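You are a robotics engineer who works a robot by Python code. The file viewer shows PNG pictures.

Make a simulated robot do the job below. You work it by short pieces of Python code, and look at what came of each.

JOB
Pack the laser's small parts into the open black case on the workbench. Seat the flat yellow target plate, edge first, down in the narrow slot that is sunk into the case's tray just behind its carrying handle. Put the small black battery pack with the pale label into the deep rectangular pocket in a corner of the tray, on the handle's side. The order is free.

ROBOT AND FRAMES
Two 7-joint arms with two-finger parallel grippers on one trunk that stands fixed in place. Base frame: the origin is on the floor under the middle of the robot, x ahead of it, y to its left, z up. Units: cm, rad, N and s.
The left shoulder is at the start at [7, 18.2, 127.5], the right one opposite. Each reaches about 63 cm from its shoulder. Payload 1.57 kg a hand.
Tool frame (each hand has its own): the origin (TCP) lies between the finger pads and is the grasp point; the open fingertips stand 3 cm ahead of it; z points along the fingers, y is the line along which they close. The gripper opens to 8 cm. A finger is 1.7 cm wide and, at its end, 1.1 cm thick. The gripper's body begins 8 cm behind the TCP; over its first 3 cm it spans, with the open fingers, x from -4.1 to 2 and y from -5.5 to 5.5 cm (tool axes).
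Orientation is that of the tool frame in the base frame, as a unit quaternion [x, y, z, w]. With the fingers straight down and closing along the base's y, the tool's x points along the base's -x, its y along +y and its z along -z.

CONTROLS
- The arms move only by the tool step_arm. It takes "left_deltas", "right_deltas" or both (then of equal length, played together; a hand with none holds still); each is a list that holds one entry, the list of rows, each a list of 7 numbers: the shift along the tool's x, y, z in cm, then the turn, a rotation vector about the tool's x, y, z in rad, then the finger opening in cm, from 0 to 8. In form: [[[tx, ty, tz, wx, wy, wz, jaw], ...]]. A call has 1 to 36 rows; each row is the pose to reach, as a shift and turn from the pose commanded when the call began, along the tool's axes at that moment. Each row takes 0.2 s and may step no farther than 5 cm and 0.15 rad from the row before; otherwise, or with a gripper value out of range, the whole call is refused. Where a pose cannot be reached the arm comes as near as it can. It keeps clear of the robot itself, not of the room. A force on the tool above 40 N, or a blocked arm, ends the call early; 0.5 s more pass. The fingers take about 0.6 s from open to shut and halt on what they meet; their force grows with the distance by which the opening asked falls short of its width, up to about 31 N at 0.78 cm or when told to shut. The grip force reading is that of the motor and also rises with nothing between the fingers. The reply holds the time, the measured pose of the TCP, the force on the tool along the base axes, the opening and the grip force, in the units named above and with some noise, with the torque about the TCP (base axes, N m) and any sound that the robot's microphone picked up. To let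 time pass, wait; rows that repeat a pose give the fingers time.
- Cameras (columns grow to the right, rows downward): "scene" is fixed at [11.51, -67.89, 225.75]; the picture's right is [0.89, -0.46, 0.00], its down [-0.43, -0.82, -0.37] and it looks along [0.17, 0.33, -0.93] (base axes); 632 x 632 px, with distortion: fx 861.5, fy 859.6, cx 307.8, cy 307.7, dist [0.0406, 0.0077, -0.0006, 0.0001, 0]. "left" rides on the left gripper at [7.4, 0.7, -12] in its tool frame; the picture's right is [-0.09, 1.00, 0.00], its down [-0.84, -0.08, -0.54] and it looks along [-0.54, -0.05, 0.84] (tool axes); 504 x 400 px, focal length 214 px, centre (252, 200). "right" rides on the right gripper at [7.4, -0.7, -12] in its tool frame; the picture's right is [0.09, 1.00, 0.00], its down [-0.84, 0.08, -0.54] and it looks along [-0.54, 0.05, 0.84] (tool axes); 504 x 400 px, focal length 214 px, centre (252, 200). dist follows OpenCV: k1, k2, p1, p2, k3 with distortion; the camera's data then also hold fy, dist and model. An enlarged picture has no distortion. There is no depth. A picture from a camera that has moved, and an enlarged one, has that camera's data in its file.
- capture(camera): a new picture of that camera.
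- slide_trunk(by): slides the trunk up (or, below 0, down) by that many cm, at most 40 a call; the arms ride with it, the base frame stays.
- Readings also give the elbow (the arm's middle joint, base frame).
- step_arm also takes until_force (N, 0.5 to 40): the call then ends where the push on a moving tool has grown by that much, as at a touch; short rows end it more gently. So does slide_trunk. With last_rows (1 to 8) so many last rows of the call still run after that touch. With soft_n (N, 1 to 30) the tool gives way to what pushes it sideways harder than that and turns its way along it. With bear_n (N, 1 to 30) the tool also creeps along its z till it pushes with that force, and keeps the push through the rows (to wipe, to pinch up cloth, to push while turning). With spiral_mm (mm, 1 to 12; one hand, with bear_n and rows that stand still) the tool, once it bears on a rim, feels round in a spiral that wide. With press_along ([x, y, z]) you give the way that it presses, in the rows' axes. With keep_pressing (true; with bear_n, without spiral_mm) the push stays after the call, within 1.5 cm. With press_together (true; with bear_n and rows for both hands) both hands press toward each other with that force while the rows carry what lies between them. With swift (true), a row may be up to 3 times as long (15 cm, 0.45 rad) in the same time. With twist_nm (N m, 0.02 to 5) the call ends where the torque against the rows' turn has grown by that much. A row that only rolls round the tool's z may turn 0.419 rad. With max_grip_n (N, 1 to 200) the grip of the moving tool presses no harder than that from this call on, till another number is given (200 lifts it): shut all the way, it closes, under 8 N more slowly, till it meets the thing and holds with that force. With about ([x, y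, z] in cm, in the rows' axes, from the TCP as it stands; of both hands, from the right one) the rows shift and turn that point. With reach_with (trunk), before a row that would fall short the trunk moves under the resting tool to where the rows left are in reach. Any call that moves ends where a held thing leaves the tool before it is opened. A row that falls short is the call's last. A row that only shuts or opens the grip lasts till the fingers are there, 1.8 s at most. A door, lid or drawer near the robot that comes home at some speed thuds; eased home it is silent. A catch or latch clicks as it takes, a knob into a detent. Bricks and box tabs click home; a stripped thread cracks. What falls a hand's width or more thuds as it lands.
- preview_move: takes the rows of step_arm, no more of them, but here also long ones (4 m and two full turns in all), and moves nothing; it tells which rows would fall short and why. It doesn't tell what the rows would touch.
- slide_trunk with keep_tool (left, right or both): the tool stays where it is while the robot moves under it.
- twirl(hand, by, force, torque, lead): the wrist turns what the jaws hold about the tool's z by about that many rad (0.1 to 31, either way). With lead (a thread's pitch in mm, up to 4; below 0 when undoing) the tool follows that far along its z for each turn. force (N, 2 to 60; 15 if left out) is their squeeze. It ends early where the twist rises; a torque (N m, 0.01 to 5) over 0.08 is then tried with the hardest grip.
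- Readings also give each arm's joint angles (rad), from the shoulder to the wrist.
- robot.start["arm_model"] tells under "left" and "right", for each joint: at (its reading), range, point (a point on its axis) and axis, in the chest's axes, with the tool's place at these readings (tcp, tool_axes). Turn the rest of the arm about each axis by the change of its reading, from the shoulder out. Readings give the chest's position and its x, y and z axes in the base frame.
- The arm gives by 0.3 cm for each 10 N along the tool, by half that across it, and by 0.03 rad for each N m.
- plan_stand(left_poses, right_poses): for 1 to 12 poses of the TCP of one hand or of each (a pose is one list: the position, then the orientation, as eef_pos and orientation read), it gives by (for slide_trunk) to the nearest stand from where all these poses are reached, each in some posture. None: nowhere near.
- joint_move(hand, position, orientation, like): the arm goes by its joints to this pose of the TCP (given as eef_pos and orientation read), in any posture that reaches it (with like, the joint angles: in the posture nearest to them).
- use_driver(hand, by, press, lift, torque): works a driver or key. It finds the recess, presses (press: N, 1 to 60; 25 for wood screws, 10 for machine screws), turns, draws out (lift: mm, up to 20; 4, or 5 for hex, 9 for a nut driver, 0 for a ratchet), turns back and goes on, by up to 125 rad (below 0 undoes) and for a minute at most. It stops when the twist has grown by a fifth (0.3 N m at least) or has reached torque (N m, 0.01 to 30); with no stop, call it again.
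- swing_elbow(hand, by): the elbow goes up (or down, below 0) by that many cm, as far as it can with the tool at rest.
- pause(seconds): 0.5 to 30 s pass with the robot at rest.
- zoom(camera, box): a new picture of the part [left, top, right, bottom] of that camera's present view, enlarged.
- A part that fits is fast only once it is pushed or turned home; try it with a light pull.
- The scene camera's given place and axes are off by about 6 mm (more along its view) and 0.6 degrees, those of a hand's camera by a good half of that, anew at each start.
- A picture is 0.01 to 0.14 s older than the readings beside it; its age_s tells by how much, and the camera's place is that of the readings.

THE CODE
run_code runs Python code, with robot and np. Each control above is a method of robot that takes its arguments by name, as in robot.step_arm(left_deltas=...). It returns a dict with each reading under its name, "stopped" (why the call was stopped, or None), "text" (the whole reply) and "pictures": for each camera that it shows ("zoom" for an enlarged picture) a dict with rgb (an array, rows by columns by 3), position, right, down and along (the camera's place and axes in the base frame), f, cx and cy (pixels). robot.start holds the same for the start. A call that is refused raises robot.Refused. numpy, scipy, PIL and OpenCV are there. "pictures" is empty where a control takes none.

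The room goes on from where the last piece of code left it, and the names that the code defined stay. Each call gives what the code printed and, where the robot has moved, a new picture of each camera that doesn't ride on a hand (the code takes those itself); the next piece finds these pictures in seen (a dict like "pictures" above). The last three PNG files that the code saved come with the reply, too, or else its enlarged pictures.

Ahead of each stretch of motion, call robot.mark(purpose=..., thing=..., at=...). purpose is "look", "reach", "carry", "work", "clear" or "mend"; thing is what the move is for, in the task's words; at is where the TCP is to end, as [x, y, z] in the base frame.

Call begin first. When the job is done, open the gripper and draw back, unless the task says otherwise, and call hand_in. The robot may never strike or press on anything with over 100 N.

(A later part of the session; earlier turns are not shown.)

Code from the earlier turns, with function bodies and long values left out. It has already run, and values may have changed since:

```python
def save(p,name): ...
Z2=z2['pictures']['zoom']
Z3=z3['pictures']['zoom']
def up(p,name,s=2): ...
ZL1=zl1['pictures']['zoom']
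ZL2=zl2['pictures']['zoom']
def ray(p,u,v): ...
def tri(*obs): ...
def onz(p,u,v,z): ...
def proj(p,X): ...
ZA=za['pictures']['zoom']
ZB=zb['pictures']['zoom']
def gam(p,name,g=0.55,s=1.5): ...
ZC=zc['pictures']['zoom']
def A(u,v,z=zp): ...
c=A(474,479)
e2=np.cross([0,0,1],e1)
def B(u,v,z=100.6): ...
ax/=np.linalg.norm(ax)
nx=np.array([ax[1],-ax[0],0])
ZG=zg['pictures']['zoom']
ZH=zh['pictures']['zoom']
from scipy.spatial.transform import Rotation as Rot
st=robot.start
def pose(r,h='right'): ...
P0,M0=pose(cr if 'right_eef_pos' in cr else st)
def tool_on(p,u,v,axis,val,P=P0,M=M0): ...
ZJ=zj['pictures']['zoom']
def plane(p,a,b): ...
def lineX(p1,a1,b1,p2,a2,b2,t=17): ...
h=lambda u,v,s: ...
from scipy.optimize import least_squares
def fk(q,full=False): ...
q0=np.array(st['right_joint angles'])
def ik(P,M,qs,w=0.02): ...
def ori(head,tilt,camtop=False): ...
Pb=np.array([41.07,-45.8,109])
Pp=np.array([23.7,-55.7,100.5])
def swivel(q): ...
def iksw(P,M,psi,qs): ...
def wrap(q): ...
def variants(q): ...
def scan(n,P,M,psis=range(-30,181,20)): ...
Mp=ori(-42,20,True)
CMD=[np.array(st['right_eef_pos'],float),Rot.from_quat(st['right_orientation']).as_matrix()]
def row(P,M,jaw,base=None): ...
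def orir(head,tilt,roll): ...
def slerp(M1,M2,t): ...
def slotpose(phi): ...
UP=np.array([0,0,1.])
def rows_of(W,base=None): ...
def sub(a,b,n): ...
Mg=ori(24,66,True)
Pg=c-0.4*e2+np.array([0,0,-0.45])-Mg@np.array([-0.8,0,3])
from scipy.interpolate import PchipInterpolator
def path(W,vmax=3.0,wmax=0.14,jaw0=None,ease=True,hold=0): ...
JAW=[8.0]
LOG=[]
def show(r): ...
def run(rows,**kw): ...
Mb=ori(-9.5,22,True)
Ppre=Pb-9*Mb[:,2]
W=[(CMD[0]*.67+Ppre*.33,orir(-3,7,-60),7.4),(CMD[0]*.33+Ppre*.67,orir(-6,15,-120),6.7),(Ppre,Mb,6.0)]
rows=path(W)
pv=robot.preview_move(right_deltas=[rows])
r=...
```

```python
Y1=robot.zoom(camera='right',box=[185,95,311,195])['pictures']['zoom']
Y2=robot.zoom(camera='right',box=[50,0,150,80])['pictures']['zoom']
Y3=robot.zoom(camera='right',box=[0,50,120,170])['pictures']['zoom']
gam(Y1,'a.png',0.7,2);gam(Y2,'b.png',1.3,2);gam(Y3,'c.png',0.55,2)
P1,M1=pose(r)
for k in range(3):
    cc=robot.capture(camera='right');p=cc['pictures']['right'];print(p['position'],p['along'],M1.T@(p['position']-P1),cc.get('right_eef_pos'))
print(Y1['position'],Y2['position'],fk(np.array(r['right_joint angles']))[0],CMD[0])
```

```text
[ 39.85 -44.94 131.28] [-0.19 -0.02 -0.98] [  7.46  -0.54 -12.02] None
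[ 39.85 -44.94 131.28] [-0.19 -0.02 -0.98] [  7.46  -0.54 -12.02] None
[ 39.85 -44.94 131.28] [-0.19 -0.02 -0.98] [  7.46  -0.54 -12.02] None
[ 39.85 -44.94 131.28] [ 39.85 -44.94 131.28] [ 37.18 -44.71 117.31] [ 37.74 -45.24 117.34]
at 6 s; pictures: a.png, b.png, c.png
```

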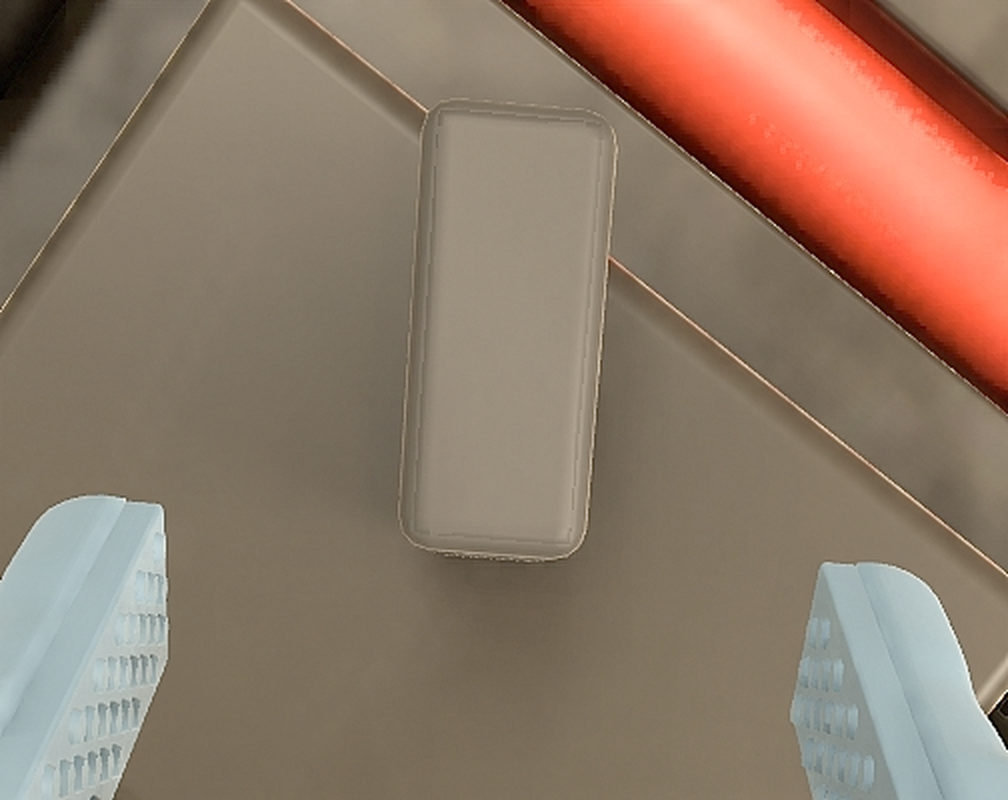

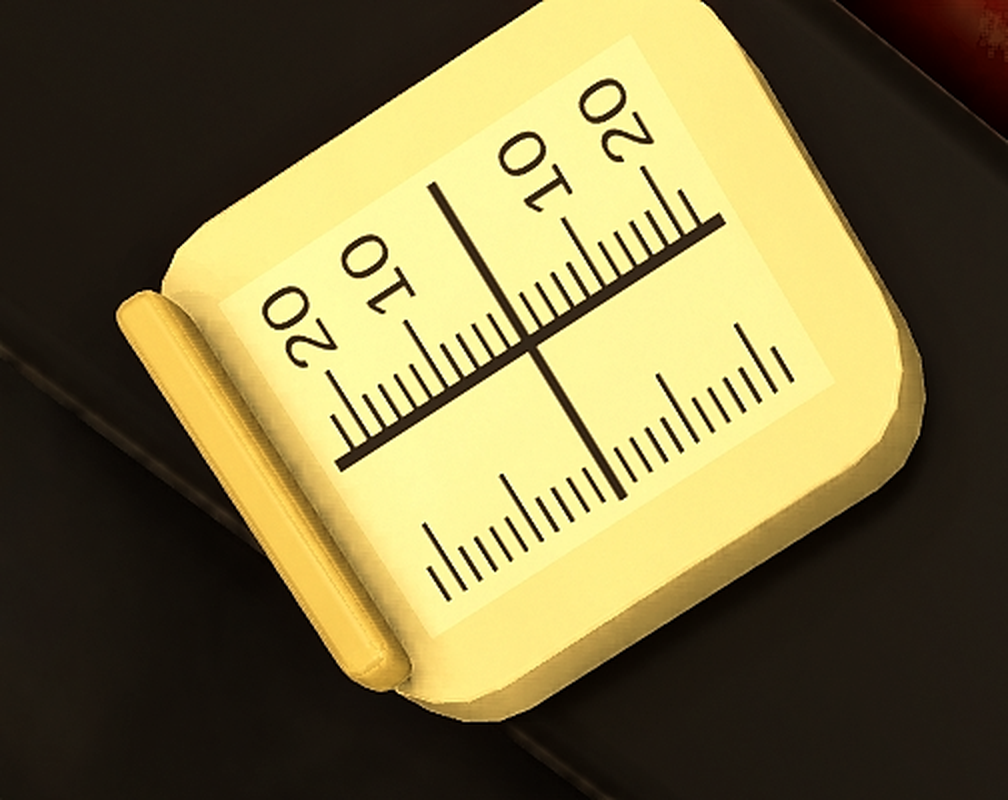

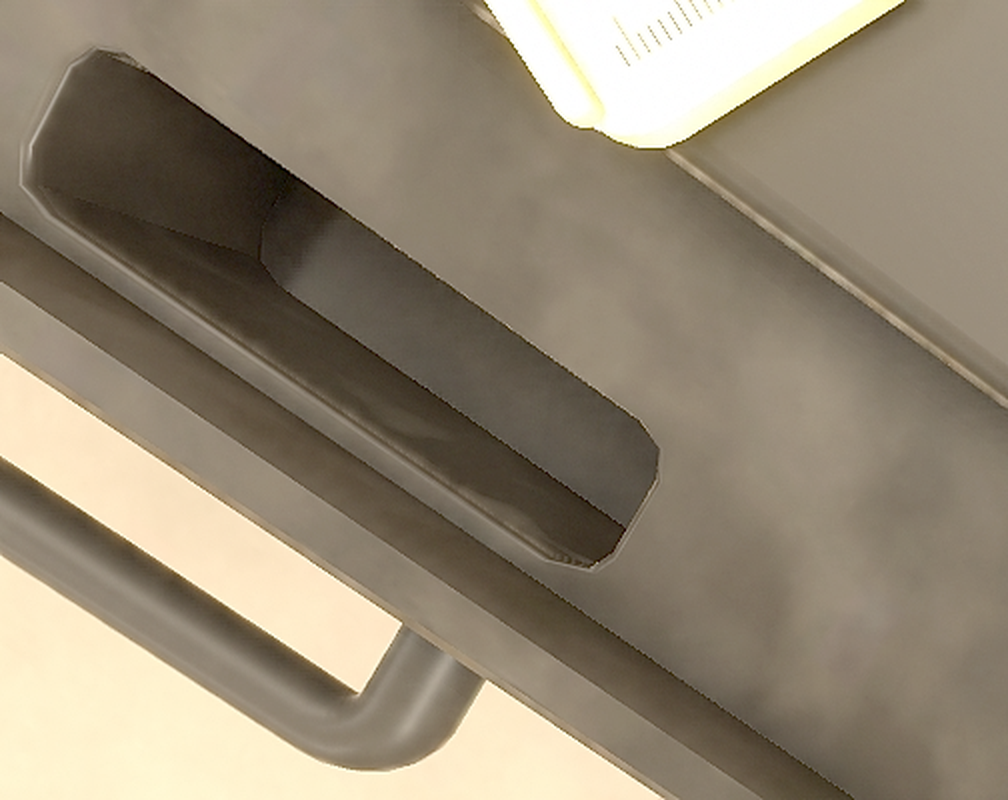

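```python
# views: name -> (camera id, tool pose or None)
PL,ML=pose(st,'left')
VIEW={'S':('S',None),'R0':('R',(P0,M0)),'R1':('R',(P1,M1)),'L0':('L',(PL,ML))}
OBS=[] # (point, view, picture, u, v, sigma in cm-ish px)
def ob(n,v,p,u,w,s=1,sig=1.0): OBS.append((n,v,p,u/s,w/s,sig))
for n,a,b,d in [('cross',(474,479),(479.5,423),(529,343)),('lA',(298,356),(643,381),(338,465)),('lB',(652,603),(315,464),(723,218)),('sA',(557,375),(511,504),(432,184)),('sB',(392,584),(443,339),(622,498))]:
    ob(n,'S',ZA,*a,1.5);ob(n,'R0',ZC,*b,2);ob(n,'R1',Y2,*d,2)
ob('cross','L0',ZL1,233,279)
for n,a,d in [('a',(255,755),(543,562)),('a2',(262,818),(595,571)),('e',(300,838),(618,555)),('f',(418,866),(660,478)),('f2',(465,860),(660,447)),('d',(487,830),(637,420)),('c2',(638,150),(100,45)),('h',(603,125),(70,63)),('g',(490,98),(22,150)),('g2',(440,103),(20,186)),('b',(411,140),(50,222))]:
    ob(n,'S',ZB,*a,1.5,3);ob(n,'R1',Y3,*d,2,2)
ob('f2','R0',ZH,128,465,2,4);ob('a2','R0',ZH,230,389,2,4);ob('f2','L0',ZJ,145,380,2,4)
FING=[('R0',ZG,528/2,168/2,1,-4),('R0',ZG,541/2,360/2,-1,-4),('R0',ZH,307/2,165/2,1,4),('R0',ZH,261/2,350/2,-1,4),
      ('R1',Y1,163/2,505/2,1,-3.02),('R1',Y1,168/2,657/2,-1,-3.02),('R1',Y1,821/2,563/2,1,3.02),('R1',Y1,790/2,716/2,-1,3.02),
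      ('L0',ZJ,566/2,291/2,1,-4),('L0',ZJ,604/2,446/2,-1,-4)]
def corr(p,view,X):
    cid,tp=VIEW[view];x=X[cid];q=dict(p)
    M=np.eye(3) if tp is None else tp[1]
    Rr=Rot.from_rotvec(M@x[3:]).as_matrix()
    q['position']=np.array(p['position'])+M@x[:3]+X.get('n'+view,0)
    for k in('right','down','along'):q[k]=Rr@np.array(p[k])
    return q
def bundle():
    names=sorted({o[0] for o in OBS});vs=[v for v in VIEW if v!='S']
    X0=np.array([tri(*[(o[2],o[3],o[4]) for o in OBS if o[0]==n])[0] for n in names])
    def unpack(x):
        X={'S':x[:6],'R':x[6:12],'L':x[12:18]}
        for i,v in enumerate(vs):X['n'+v]=x[19+3*i:22+3*i]
        return X,x[18],x[19+3*len(vs):].reshape(-1,3)
    def f(x):
        X,w,Pt=unpack(x);res=[]
        for n,v,p,u,vv,sig in OBS: res+=list((proj(corr(p,v,X),Pt[names.index(n)])-[u,vv])/sig)
        for v,p,u,vv,sx,y in FING:
            P,M=VIEW[v][1];res+=list((proj(corr(p,v,X),P+M@[sx*w,y,3])-[u,vv])/2.0)
        res+=list(X['S']/np.r_[[.5]*3,[.007]*3])+list(X['R']/np.r_[[.25]*3,[.005]*3])+list(X['L']/np.r_[[.25]*3,[.005]*3])
        for v in vs:res+=list(X['n'+v]/0.1)
        return np.array(res)
    s_=least_squares(f,np.r_[np.zeros(18),0.8,np.zeros(3*len(vs)),X0.ravel()])
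    X,w,Pt=unpack(s_.x);print('rms',np.sqrt(np.mean(s_.fun**2)),'w',w)
    for k in X:print(k,X[k][:3],np.degrees(X[k][3:]))
    return X,dict(zip(names,Pt))
X,PT=bundle()
for n in PT:print(n,PT[n],round(PT[n]@ax,2),round(PT[n]@nx,2))
Y1c=corr(Y1,'R1',X);Z2c=corr(Z2,'S',X);ZL2c=corr(ZL2,'L0',X)
for a,b,d in [((198,243),(58,212),(413,533)),((222,315),(12,208),(577,545)),((385,184),(122,314),(436,108)),((411,256),(72,314),(607,120))]:
    print(tri((Z2c,*a),(ZL2c,*b),(Y1c,d[0]/2,d[1]/2)))
E=[onz(Y1c,u/2,v/2,109.9) for u,v in [(420,140),(399,510),(617,150),(588,525),(520,102),(495,555)]]
print(np.array(E));d=E[0]-E[1]+E[2]-E[3];print(np.degrees(np.arctan2(d[1],d[0])),np.linalg.norm(E[0]-E[2]),np.linalg.norm(E[4]-E[5]),(E[4]+E[5])/2,np.mean(E[:4],0))
```

```text
rms 0.4558030686369156 w 0.793693804103908
S [0.16 0.08 0.13] [-0.11 -0.13  0.32]
R [-0.33  0.42  0.1 ] [ 0.26 -0.23 -0.09]
L [-0.07 -0.04  0.07] [-0.07 -0.03 -0.02]
nR0 [-0.01  0.08  0.1 ] []
nR1 [-0.02  0.01 -0.13] []
nL0 [ 0.01 -0.01 -0.01] []
a [ 44.37 -23.99 100.84] 11.8 49.04
a2 [ 44.09 -24.84 100.68] 10.99 49.39
b [ 51.04 -16.5  100.97] 21.84 49.0
c2 [ 53.99 -18.07 100.76] 22.64 52.24
cross [ 53.33 -31.54 105.2 ] 12.18 60.75
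d [ 46.71 -26.58 101.13] 11.44 52.51
e [ 44.4  -25.32 100.61] 10.84 49.95
f [ 45.74 -26.42 100.54] 10.92 51.68
f2 [ 46.26 -26.75 100.86] 11.02 52.29
g [ 52.32 -16.45 101.04] 22.73 49.91
g2 [ 51.69 -16.18 101.  ] 22.51 49.27
h [ 53.71 -17.51 100.82] 22.87 51.66
lA [ 52.31 -29.35 105.24] 13.13 58.53
lB [ 54.33 -33.76 105.2 ] 11.2 62.98
sA [ 54.8  -30.89 105.24] 13.64 61.41
sB [ 51.84 -32.22 105.21] 10.68 60.1
(array([ 39.11, -44.46, 110.05]), [0.06, 0.17, 0.12])
(array([ 38.8 , -46.33, 109.92]), [0.08, 0.14, 0.12])
(array([ 43.9, -45.2, 110. ]), [0.08, 0.16, 0.1])
(array([ 43.58, -47.11, 110.14]), [0.01, 0.11, 0.1])
[[ 43.67 -44.92 109.9 ]
 [ 39.51 -44.27 109.9 ]
 [ 43.39 -47.19 109.9 ]
 [ 39.15 -46.53 109.9 ]
 [ 43.99 -46.11 109.9 ]
 [ 38.88 -45.38 109.9 ]]
-8.862915237593334 2.284095313132498 5.1641869452738955 [ 41.44 -45.74 109.9 ] [ 41.43 -45.73 109.9 ]
at 6 s; pictures: none, as the robot has not moved
```

```python
CMD[0],CMD[1]=pose(r)
Pb=np.array([41.35,-45.72,109.0]);Mb=ori(-8.9,22,True)
rows=path([(Pb,Mb,4.6)],vmax=2.2)
last=rows[-1]
rows+=[last[:6]+[0.0]]
r=run(rows,max_grip_n=16)
c2=robot.capture(camera='right');R2=c2['pictures']['right'];up(R2,'R2.png')
```

```text
err [0.02 0.12 0.02] [0.31 0.01 0.08]
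{'stopped': None, 'time_s': 9.3, 'right_eef_pos': [41.37, -45.6, 109.02], 'right_force': [-0.2, -0.9, 2.5], 'right_torque': [-0.08, -0.01, 0.01], 'right_opening': 2.27, 'right_grasp_force': 14.4, 'right_joint angles': [2.204, 0.438, 2.37, 1.22, 0.881, 0.817, -1.15], 'right_elbow': [23.39, -29.1, 137.78]}
at 9 s; pictures: scene, R2.png
```

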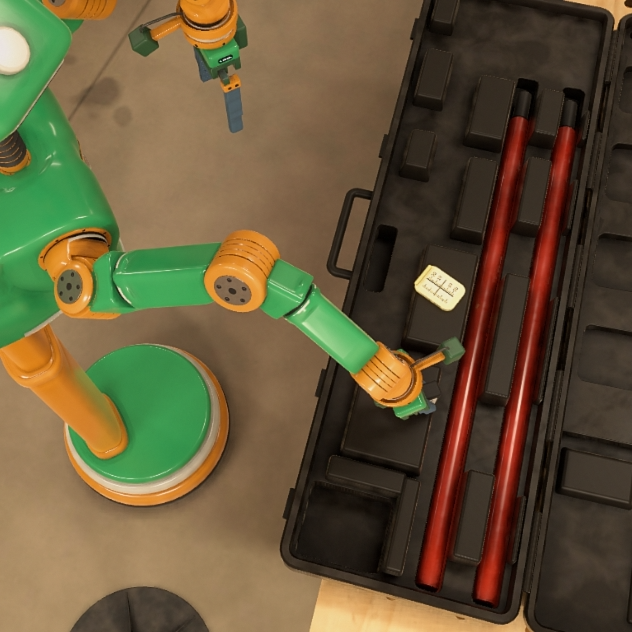

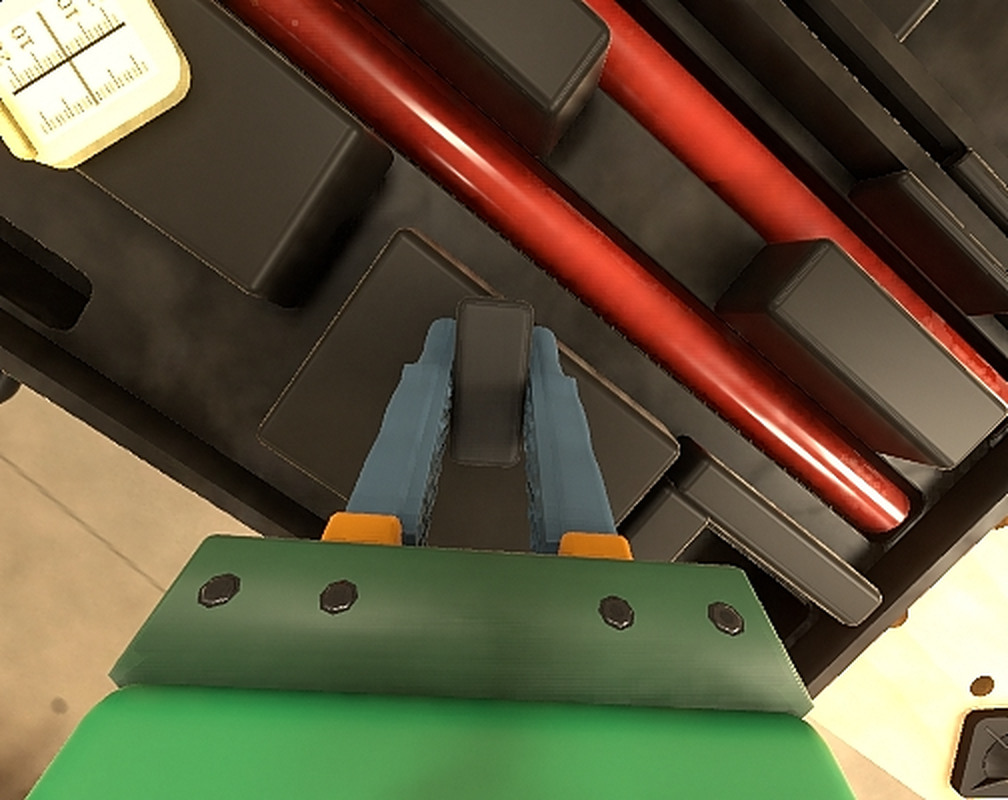

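```python
P2,M2=pose(r)
Y4=robot.zoom(camera='right',box=[0,0,110,88])['pictures']['zoom']
Z3c=corr(Z3,'S',X)
pk=np.array([onz(Z3c,*h(*p,1.5),100.85) for p in [(218,240),(136,570),(160,603),(535,705),(575,680),(648,340),(625,313),(255,215)]])
pc=pk.mean(0);print(pc,pk@ax,pk@nx)
Mp=ori(-42,22,True);Pp=np.array([pc[0],pc[1],102.0])
robot.mark(purpose='carry',thing='battery pack',at=[float(pc[0]),float(pc[1]),100.5])
mid=(Pb+Pp)/2
W=[(Pb+[0,0,3.0],Mb,0),(np.r_[mid[:2],113.5],slerp(Mb,Mp,0.55),0),(np.r_[Pp[:2],110.5],Mp,0),(Pp,Mp,0)]
rows=path(W,vmax=2.6);print(len(rows))
B_=np.array([CMD[0]+CMD[1]@np.array(x[:3]) for x in rows]);print(np.c_[B_@ax,B_@nx,B_[:,2]])
pv=robot.preview_move(right_deltas=[rows]);print(pv['text'])
assert 'every row' in pv['text']
r=run(rows)
if not r['stopped']:
    rows=[row(Pp-UP*d,Mp,0) for d in np.arange(0.3,3.01,0.3)]
    r=run(rows,until_force=3);print(r['text'])
c3=robot.capture(camera='right');R3=c3['pictures']['right'];gam(R3,'R3.png',0.7,2);gam(Y4,'Y4.png',1.3,2)
```

```text
[ 24.12 -55.84 100.85] [-21.05 -30.06 -30.72 -30.72 -29.84 -20.69 -20.14 -20.13] [49.23 49.33 50.16 60.4  61.27 61.2  60.44 50.04]
15
[[ -6.32  61.4  109.88]
 [ -6.32  61.39 111.66]
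 [ -7.88  60.58 113.28]
 [-10.24  59.82 113.8 ]
 [-12.69  59.13 113.91]
 [-15.13  58.49 113.68]
 [-17.52  57.9  113.05]
 [-19.91  57.37 112.38]
 [-22.28  56.77 111.68]
 [-24.55  55.94 110.92]
 [-25.8   54.67 109.41]
 [-25.87  54.57 106.88]
 [-25.69  54.84 104.36]
 [-25.52  55.11 102.74]
 [-25.42  55.26 102.  ]]
every row is in reach
err [0.24 0.14 7.56] [-0.02 -0.18  0.61]
{'stopped': 'stopped in row 13 (right hand): the held thing left the tool; the commanded pose is now the measured one', 'time_s': 12.2, 'right_eef_pos': [24.36, -55.7, 109.56], 'right_force': [0.3, 0.1, 0.2], 'right_torque': [0.0, 0.02, 0.0], 'right_opening': 0.31, 'right_grasp_force': 0.1, 'right_joint angles': [2.48, 0.637, 1.923, 1.492, 1.002, 0.728, -1.201], 'right_elbow': [17.58, -32.83, 139.78]}
at 12 s; pictures: scene, R3.png, Y4.png
```

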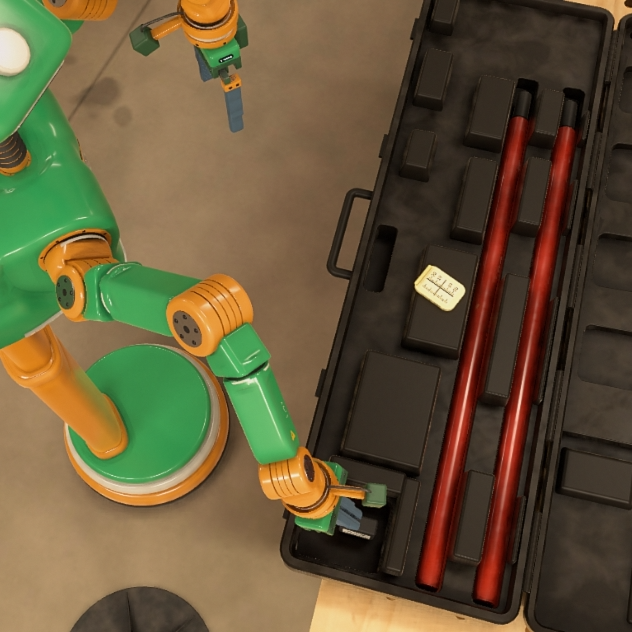

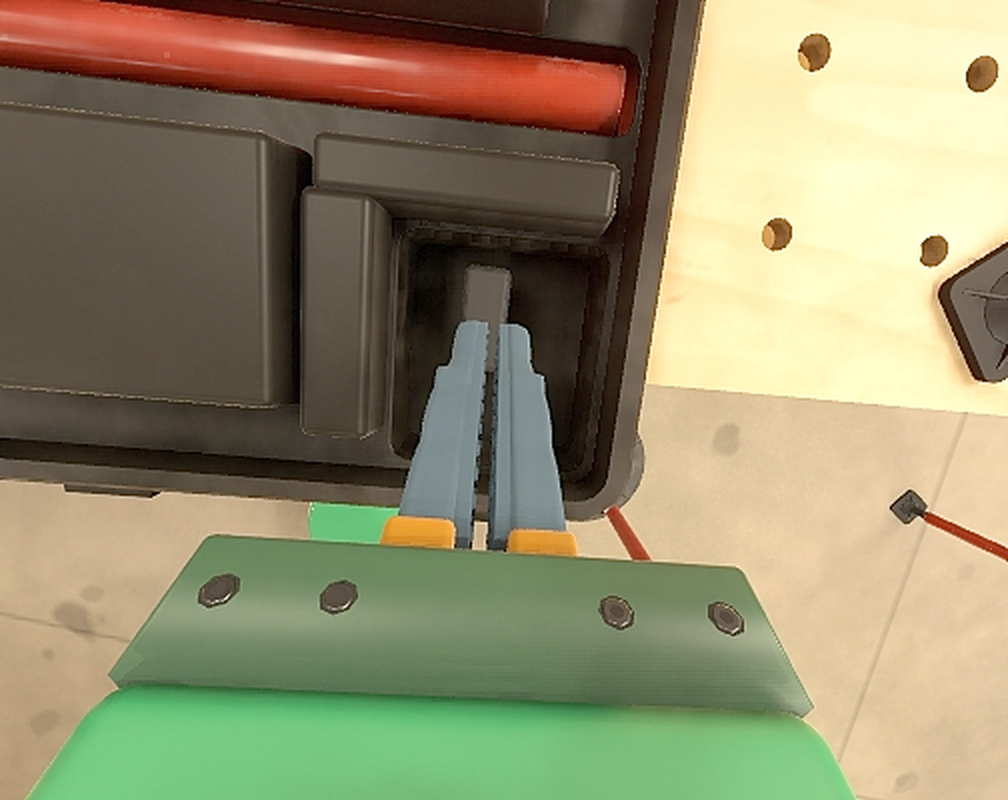

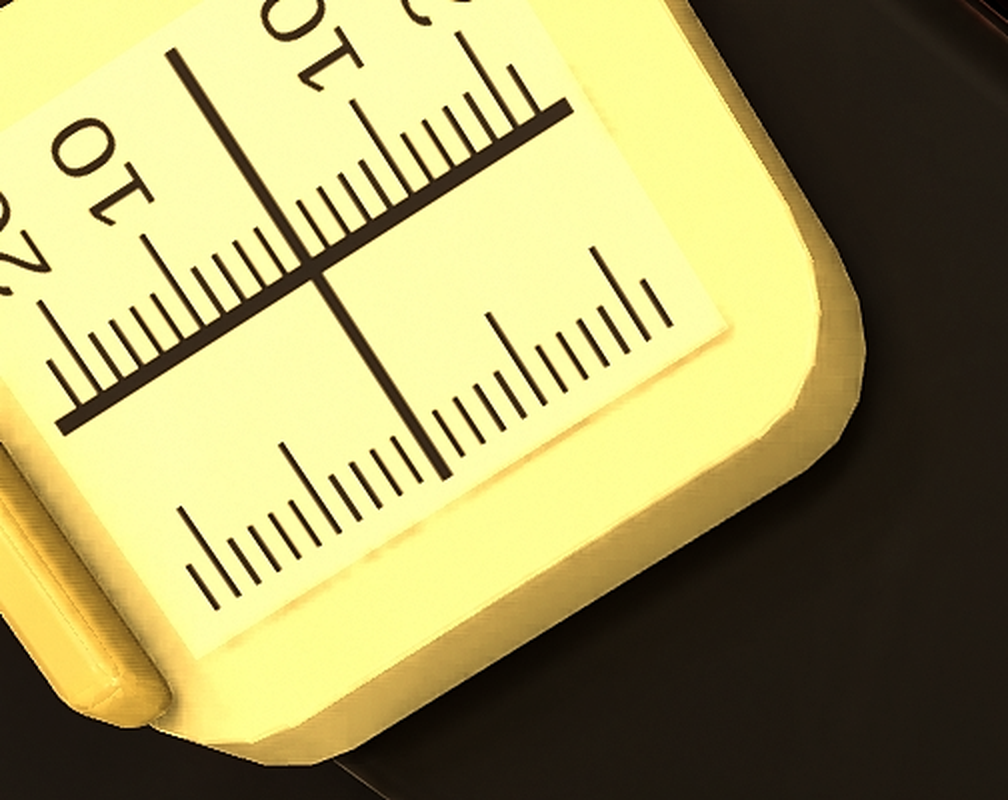

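```python
print(np.array(rows));print(r['text']);print(LOG[-2]['text'])
zs=robot.zoom(camera='scene',box=[290,470,410,590])['pictures']['zoom']
Y5=robot.zoom(camera='right',box=[180,95,320,245])['pictures']['zoom']
gam(zs,'a.png',0.55,1.5);gam(Y5,'b.png',0.55,2)
```

```text
[[  0.43   0.    -0.78  -0.     0.     0.     0.  ]
 [  1.08   0.    -2.43  -0.     0.     0.     0.  ]
 [  0.27   0.86  -4.51  -0.02   0.     0.04   0.  ]
 [ -1.32   2.43  -5.71  -0.05   0.     0.12   0.  ]
 [ -3.04   4.1   -6.53  -0.08   0.     0.2    0.  ]
 [ -4.87   5.79  -7.01  -0.11   0.     0.27   0.  ]
 [ -6.77   7.48  -7.1   -0.14   0.     0.34   0.  ]
 [ -8.64   9.19  -7.13  -0.16   0.     0.41   0.  ]
 [-10.57  10.85  -7.16  -0.19   0.     0.47   0.  ]
 [-12.65  12.3   -7.18  -0.21   0.     0.52   0.  ]
 [-14.83  12.66  -6.43  -0.22   0.     0.54   0.  ]
 [-15.89  12.66  -4.13  -0.22   0.     0.54   0.  ]
 [-16.54  12.66  -1.68  -0.22   0.     0.54   0.  ]
 [-16.84  12.66  -0.05  -0.22   0.     0.54   0.  ]
 [-16.95  12.66   0.7   -0.22   0.     0.54   0.  ]]
time_s: 12.2
left_eef_pos: [33.17, -1.7, 131.95]
left_orientation: [-0.001, 1.0, 0.0, -0.001]
left_force: [-0.4, 0.7, 0.4]
left_torque: [0.0, 0.05, 0.0]
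left_opening: 8.0
left_grasp_force: 0.0
left_joint angles: [2.416, -0.192, -1.751, 0.641, -0.77, 2.016, -2.194]
left_elbow: [21.36, 11.89, 142.61]
right_eef_pos: [24.36, -55.7, 109.56]
right_orientation: [0.918, -0.347, 0.18, 0.067]
right_force: [0.3, 0.1, 0.2]
right_torque: [0.0, 0.02, 0.0]
right_opening: 0.31
right_grasp_force: 0.1
right_joint angles: [2.48, 0.637, 1.923, 1.492, 1.002, 0.728, -1.201]
right_elbow: [17.58, -32.83, 139.78]
right joints allow a turn about the tool's z of: [4.363, -2.443]
trunk travel left (down, up): [-91.2, 2.8]
chest position: [0.29, -0.31, 127.4]
chest axes: [[1.0, 0.0, -0.0025], [0.0, 1.0, 0.002], [0.0025, -0.002, 1.0]]
heard: thud
stopped in row 13 (right hand): the held thing left the tool; the commanded pose is now the measured one
time_s: 9.3
left_eef_pos: [32.96, -1.9, 132.01]
left_orientation: [-0.001, 1.0, 0.0, 0.0]
left_force: [0.5, -0.5, 0.1]
left_torque: [-0.02, 0.03, -0.01]
left_opening: 8.0
left_grasp_force: 0.2
left_joint angles: [2.417, -0.194, -1.749, 0.648, -0.768, 2.012, -2.187]
left_elbow: [21.09, 11.91, 142.92]
right_eef_pos: [41.37, -45.6, 109.02]
right_orientation: [0.979, -0.076, 0.19, 0.012]
right_force: [-0.2, -0.9, 2.5]
right_torque: [-0.08, -0.01, 0.01]
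right_opening: 2.27
right_grasp_force: 14.4
right_joint angles: [2.204, 0.438, 2.37, 1.22, 0.881, 0.817, -1.15]
right_elbow: [23.39, -29.1, 137.78]
right joints allow a turn about the tool's z of: [4.189, -1.92]
trunk travel left (down, up): [-91.2, 2.8]
chest position: [0.3, -0.27, 127.45]
chest axes: [[1.0, 0.0001, -0.0026], [0.0, 1.0, 0.0017], [0.0026, -0.0017, 1.0]]
at 12 s; pictures: a.png, b.png
```

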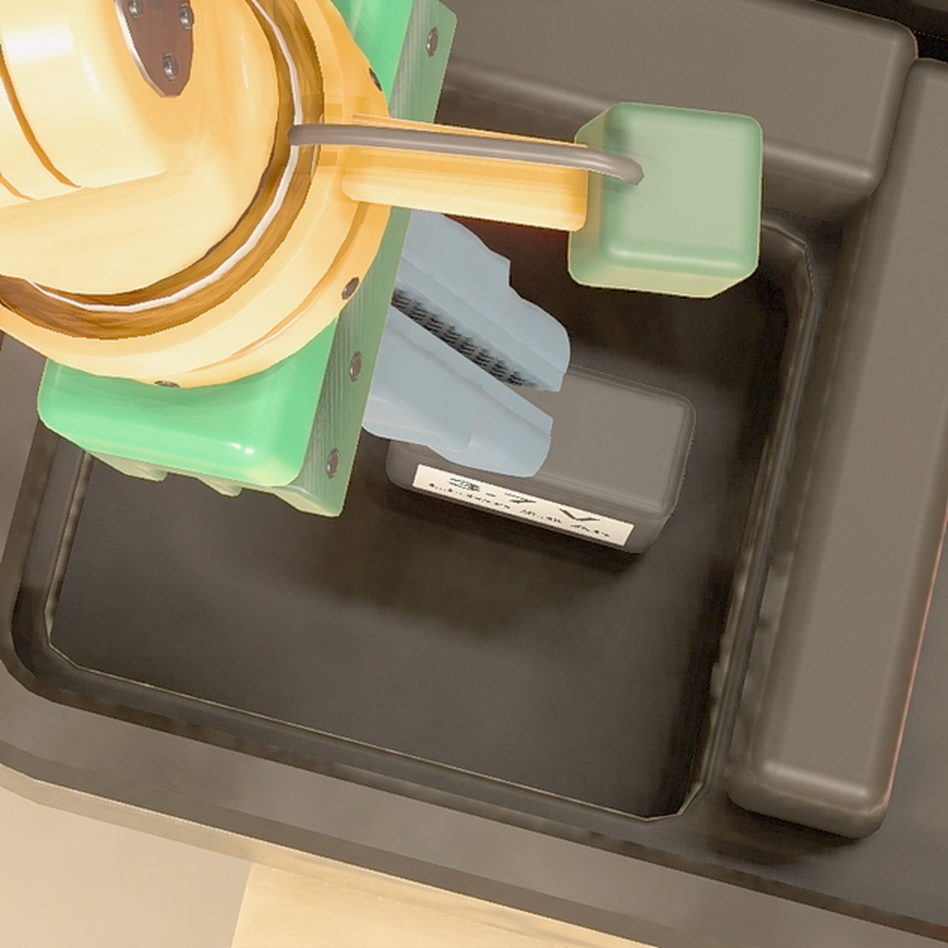

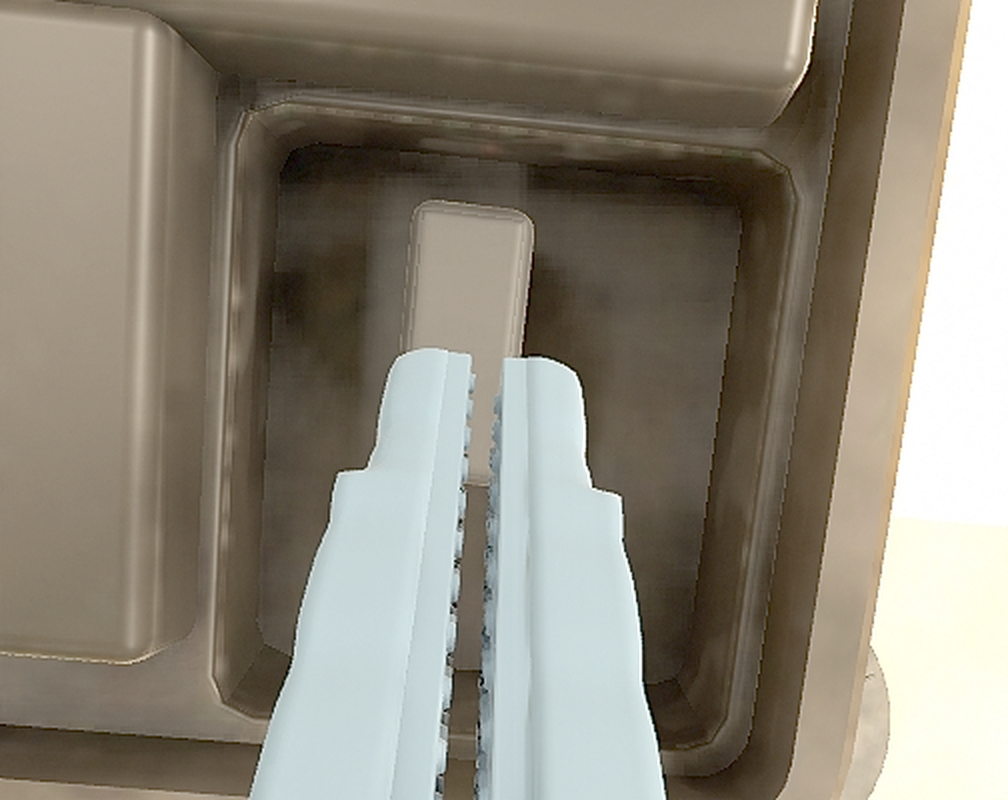

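```python
print([x[6] for x in rows])
P3,M3=pose(r)
VIEW['R2']=('R',(P2,M2));VIEW['R3']=('R',(P3,M3))
for n,d in [('cross',(314,268)),('lA',(60,428)),('lB',(570,105)),('sA',(171,50)),('sB',(446,477))]: ob(n,'R2',Y4,*d,2,1.5)
for n,a,d in [('pk1',(772,222),(245,108)),('pk2',(683,812),(787,165)),('pk3',(50,645),(728,740))]:
    ob(n,'S',zs,*a,1.5,8);ob(n,'R3',Y5,*d,2,6)
X,PT=bundle()
for n in PT:print(n,PT[n],round(PT[n]@ax,2),round(PT[n]@nx,2))
zsc=corr(zs,'S',X);Y5c=corr(Y5,'R3',X)
for a,d in [((689,402),(421,207)),((666,512),(529,217))]:
    T,e=tri((zsc,*h(*a,1.5)),(Y5c,*h(*d,2)));print('top corner',T,e,T@ax,T@nx)
for z in (101,101.5,102):
    a_=onz(Y5c,*h(407,280,2),z);b_=onz(Y5c,*h(528,290,2),z);f_=onz(Y5c,*h(478,202,2),z);n_=onz(Y5c,*h(478,486,2),z)
    print(z,'width',np.linalg.norm(a_-b_),'len',np.linalg.norm(f_-n_),((f_+n_)/2)@ax,((f_+n_)/2)@nx)
for z in (97,96.5,96,95.5):
    print(z,[round(onz(Y5c,*h(*p,2),z)@ax,2) for p in [(270,400),(722,400)]],round(onz(zsc,*h(520,532,1.5),z)@ax,2))
print('rim',[round(onz(Y5c,*h(*p,2),100.85)@ax,2) for p in [(222,400),(772,400)]])
```

```text
[0.0, 0.0, 0.0, 0.0, 0.0, 0.0, 0.0, 0.0, 0.0, 0.0, 0.0, 0.0, 0.0, 0.0, 0.0]
rms 0.43462166449904266 w 0.7935964909215071
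S [ 0.07 -0.01  0.22] [-0.1  -0.16  0.36]
R [-0.34  0.4   0.09] [ 0.26 -0.22 -0.11]
L [-0.07 -0.05  0.08] [-0.09 -0.02 -0.04]
nR0 [-0.02  0.09  0.09] []
nR1 [-0.01 -0.01 -0.13] []
nL0 [ 0.01 -0.01 -0.01] []
nR2 [ 0.   -0.01  0.  ] []
nR3 [0.   0.05 0.01] []
a [ 44.36 -23.98 100.81] 11.81 49.02
a2 [ 44.09 -24.82 100.66] 11.0 49.38
b [ 51.05 -16.47 100.93] 21.87 48.98
c2 [ 54.01 -18.03 100.72] 22.68 52.23
cross [ 53.34 -31.53 105.18] 12.19 60.75
d [ 46.71 -26.57 101.1 ] 11.45 52.5
e [ 44.4  -25.3  100.58] 10.85 49.94
f [ 45.74 -26.4  100.51] 10.93 51.67
f2 [ 46.26 -26.74 100.83] 11.02 52.28
g [ 52.33 -16.41 100.99] 22.76 49.89
g2 [ 51.69 -16.15 100.96] 22.54 49.24
h [ 53.72 -17.47 100.78] 22.91 51.64
lA [ 52.32 -29.34 105.22] 13.15 58.53
lB [ 54.34 -33.75 105.19] 11.21 62.98
pk1 [ 30.4  -55.98 107.09] -21.33 60.02
pk2 [ 25.14 -63.48 100.38] -30.42 61.13
pk3 [ 16.43 -55.93 100.86] -30.62 49.6
sA [ 54.81 -30.88 105.22] 13.66 61.41
sB [ 51.84 -32.21 105.21] 10.68 60.09
top corner [ 28.64 -57.33 100.73] [0.05, 0.05] -23.506446621993067 59.61900256803522
top corner [ 27.29 -58.85 100.94] [0.04, 0.04] -25.539367112083408 59.63059053467635
101 width 2.300184514712791 len 5.351989734085642 -24.790093012598206 57.16746583062577
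101.5 width 2.2486277779155808 len 5.232029302956457 -24.790223447263273 57.17243902672294
102 width 2.197071041118373 len 5.112068871827268 -24.79035388192834 57.1774122228201
97 [np.float64(-20.2), np.float64(-30.47)] -26.04
96.5 [np.float64(-20.11), np.float64(-30.58)] -25.98
96 [np.float64(-20.03), np.float64(-30.69)] -25.91
95.5 [np.float64(-19.94), np.float64(-30.79)] -25.85
rim [np.float64(-19.95), np.float64(-30.62)]
at 12 s; pictures: none, as the robot has not moved
```

```python
c=PT['cross'].copy()
e1=PT['lB']-PT['lA'];e2=PT['sA']-PT['sB']
hd=(np.degrees(np.arctan2(e1[1],e1[0]))+90+np.degrees(np.arctan2(e2[1],e2[0])))/2;print(hd)
e2=np.array([np.cos(np.radians(hd)),np.sin(np.radians(hd)),0]);e1=np.array([e2[1],-e2[0],0])
Y4c=corr(Y4,'R2',X);Y2c=corr(Y2,'R1',X)
def loc(p,u,v,z): 
    d=onz(p,u,v,z)-c;return np.round([d@e1,d@e2],2)
print('top edge',loc(Y4c,*h(520,586,2),105.18),loc(Y4c,*h(745,130,2),105.18),loc(Y2c,*h(350,125,2),105.18))
for z in (104.8,104.7,104.6,104.5): print(z,loc(Y4c,*h(570,613,2),z),loc(Y4c,*h(775,145,2),z))
TH=67
Mg=ori(hd,TH,True);TIP=np.array([-0.8,0,3.0])
Pg=c-0.4*e2+np.array([0,0,-0.45])-Mg@TIP
Pq=Pg-2.0*e2+2.8*UP
CMD[0],CMD[1]=pose(r);JAW[0]=0.3
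Pa,Ma=CMD[0].copy(),CMD[1].copy()
W=[(Pa*0.8+Pq*0.2+3*UP,slerp(Ma,Mg,0.2),3.0),(Pa*0.45+Pq*0.55+4.2*UP,slerp(Ma,Mg,0.62),7),(Pq,Mg,8)]
rows=path(W,vmax=3.0);print(len(rows),Pg,Pq)
HP=np.array([[sx*0.85,sy*5.2,3] for sx in(-1,1) for sy in (-1,1)]+[[x,sy*5.5,-8] for x in(-4.1,2) for sy in (-1,1)]+[[x,y,z] for x in (5.4,9.4) for y in(-2.7,1.3) for z in (-10.5,-14)])
def poses(rows): return [(CMD[0]+CMD[1]@np.array(x[:3]),CMD[1]@Rot.from_rotvec(x[3:6]).as_matrix()) for x in rows]
print(np.array([(P+HP@M.T)[:,2].min() for P,M in poses(rows)]))
pv=robot.preview_move(right_deltas=[rows+rows_of([(Pg,Mg,8)])]);print(pv['text'])
assert 'every row' in pv['text']
robot.mark(purpose='reach',thing='target plate',at=[float(x) for x in Pg])
r=run(rows)
c4=robot.capture(camera='right');R4=c4['pictures']['right'];up(R4,'R4.png')
Y6=robot.zoom(camera='right',box=[165,85,335,220])['pictures']['zoom'];gam(Y6,'b.png',1.0,2)
```

```text
24.358830862683206
top edge [-0.   -2.52] [ 3.5  -0.74] [-0.4   2.46]
104.8 [ 0.04 -2.6 ] [ 3.52 -0.63]
104.7 [-0.01 -2.53] [ 3.49 -0.55]
104.6 [-0.06 -2.47] [ 3.46 -0.47]
104.5 [-0.11 -2.4 ] [ 3.43 -0.39]
14 [ 50.74 -32.7  106.64] [ 48.92 -33.53 109.44]
[106.92 107.84 108.88 109.36 109.73 110.09 110.41 110.6  110.45 109.99
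 109.29 108.42 107.79 107.48]
every row is in reach
err [ 0.08 -0.06  0.32] [ 0.12 -0.19  0.2 ]
{'stopped': None, 'time_s': 15.5, 'right_eef_pos': [49.0, -33.59, 109.76], 'right_force': [0.2, 0.4, 0.3], 'right_torque': [0.02, -0.01, -0.01], 'right_opening': 8.0, 'right_grasp_force': 0.0, 'right_joint angles': [1.984, 0.497, 2.576, 1.422, 1.908, 1.272, -2.489], 'right_elbow': [24.77, -29.71, 133.1]}
at 15 s; pictures: scene, R4.png, b.png
```

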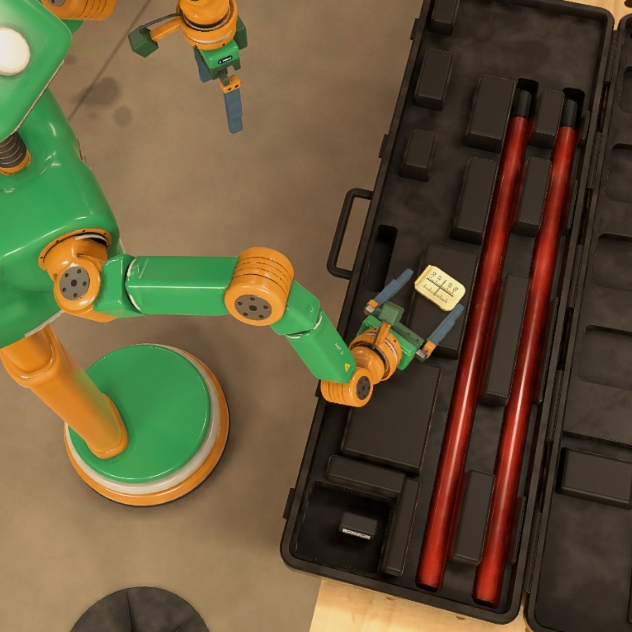

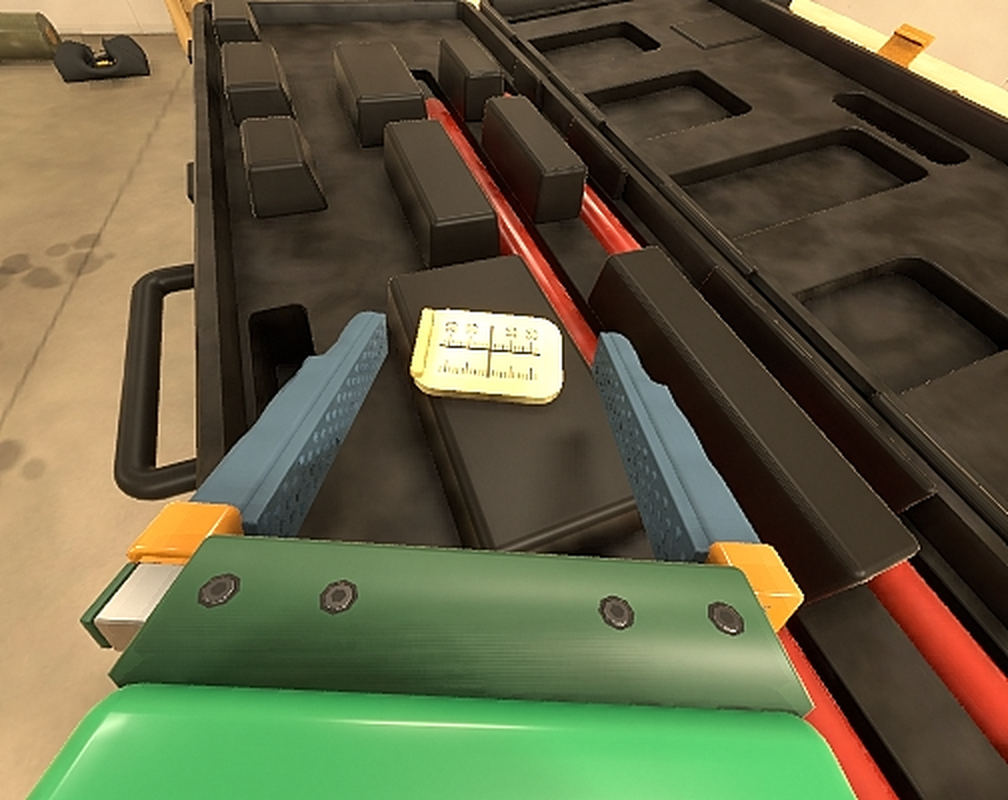

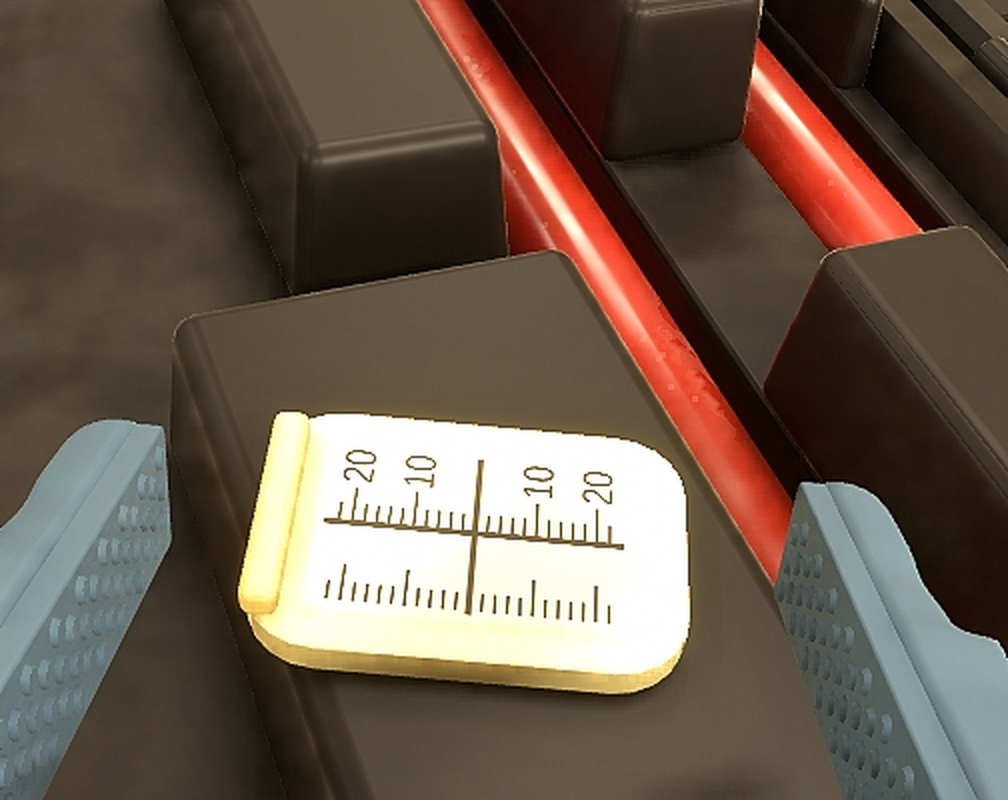

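```python
P4,M4=pose(r);VIEW['R4']=('R',(P4,M4))
Y7=robot.zoom(camera='right',box=[195,140,295,220])['pictures']['zoom'];gam(Y7,'a.png',1.5,2)
ZD=robot.zoom(camera='scene',box=[380,245,480,345])['pictures']['zoom'];gam(ZD,'b.png',0.8,1.5)
Y8=robot.zoom(camera='right',box=[80,130,190,240])['pictures']['zoom'];gam(Y8,'c.png',0.6,2)
print(M4.T@(R4['position']-P4))
```

```text
[  7.22  -0.51 -12.07]
at 15 s; pictures: a.png, b.png, c.png
```

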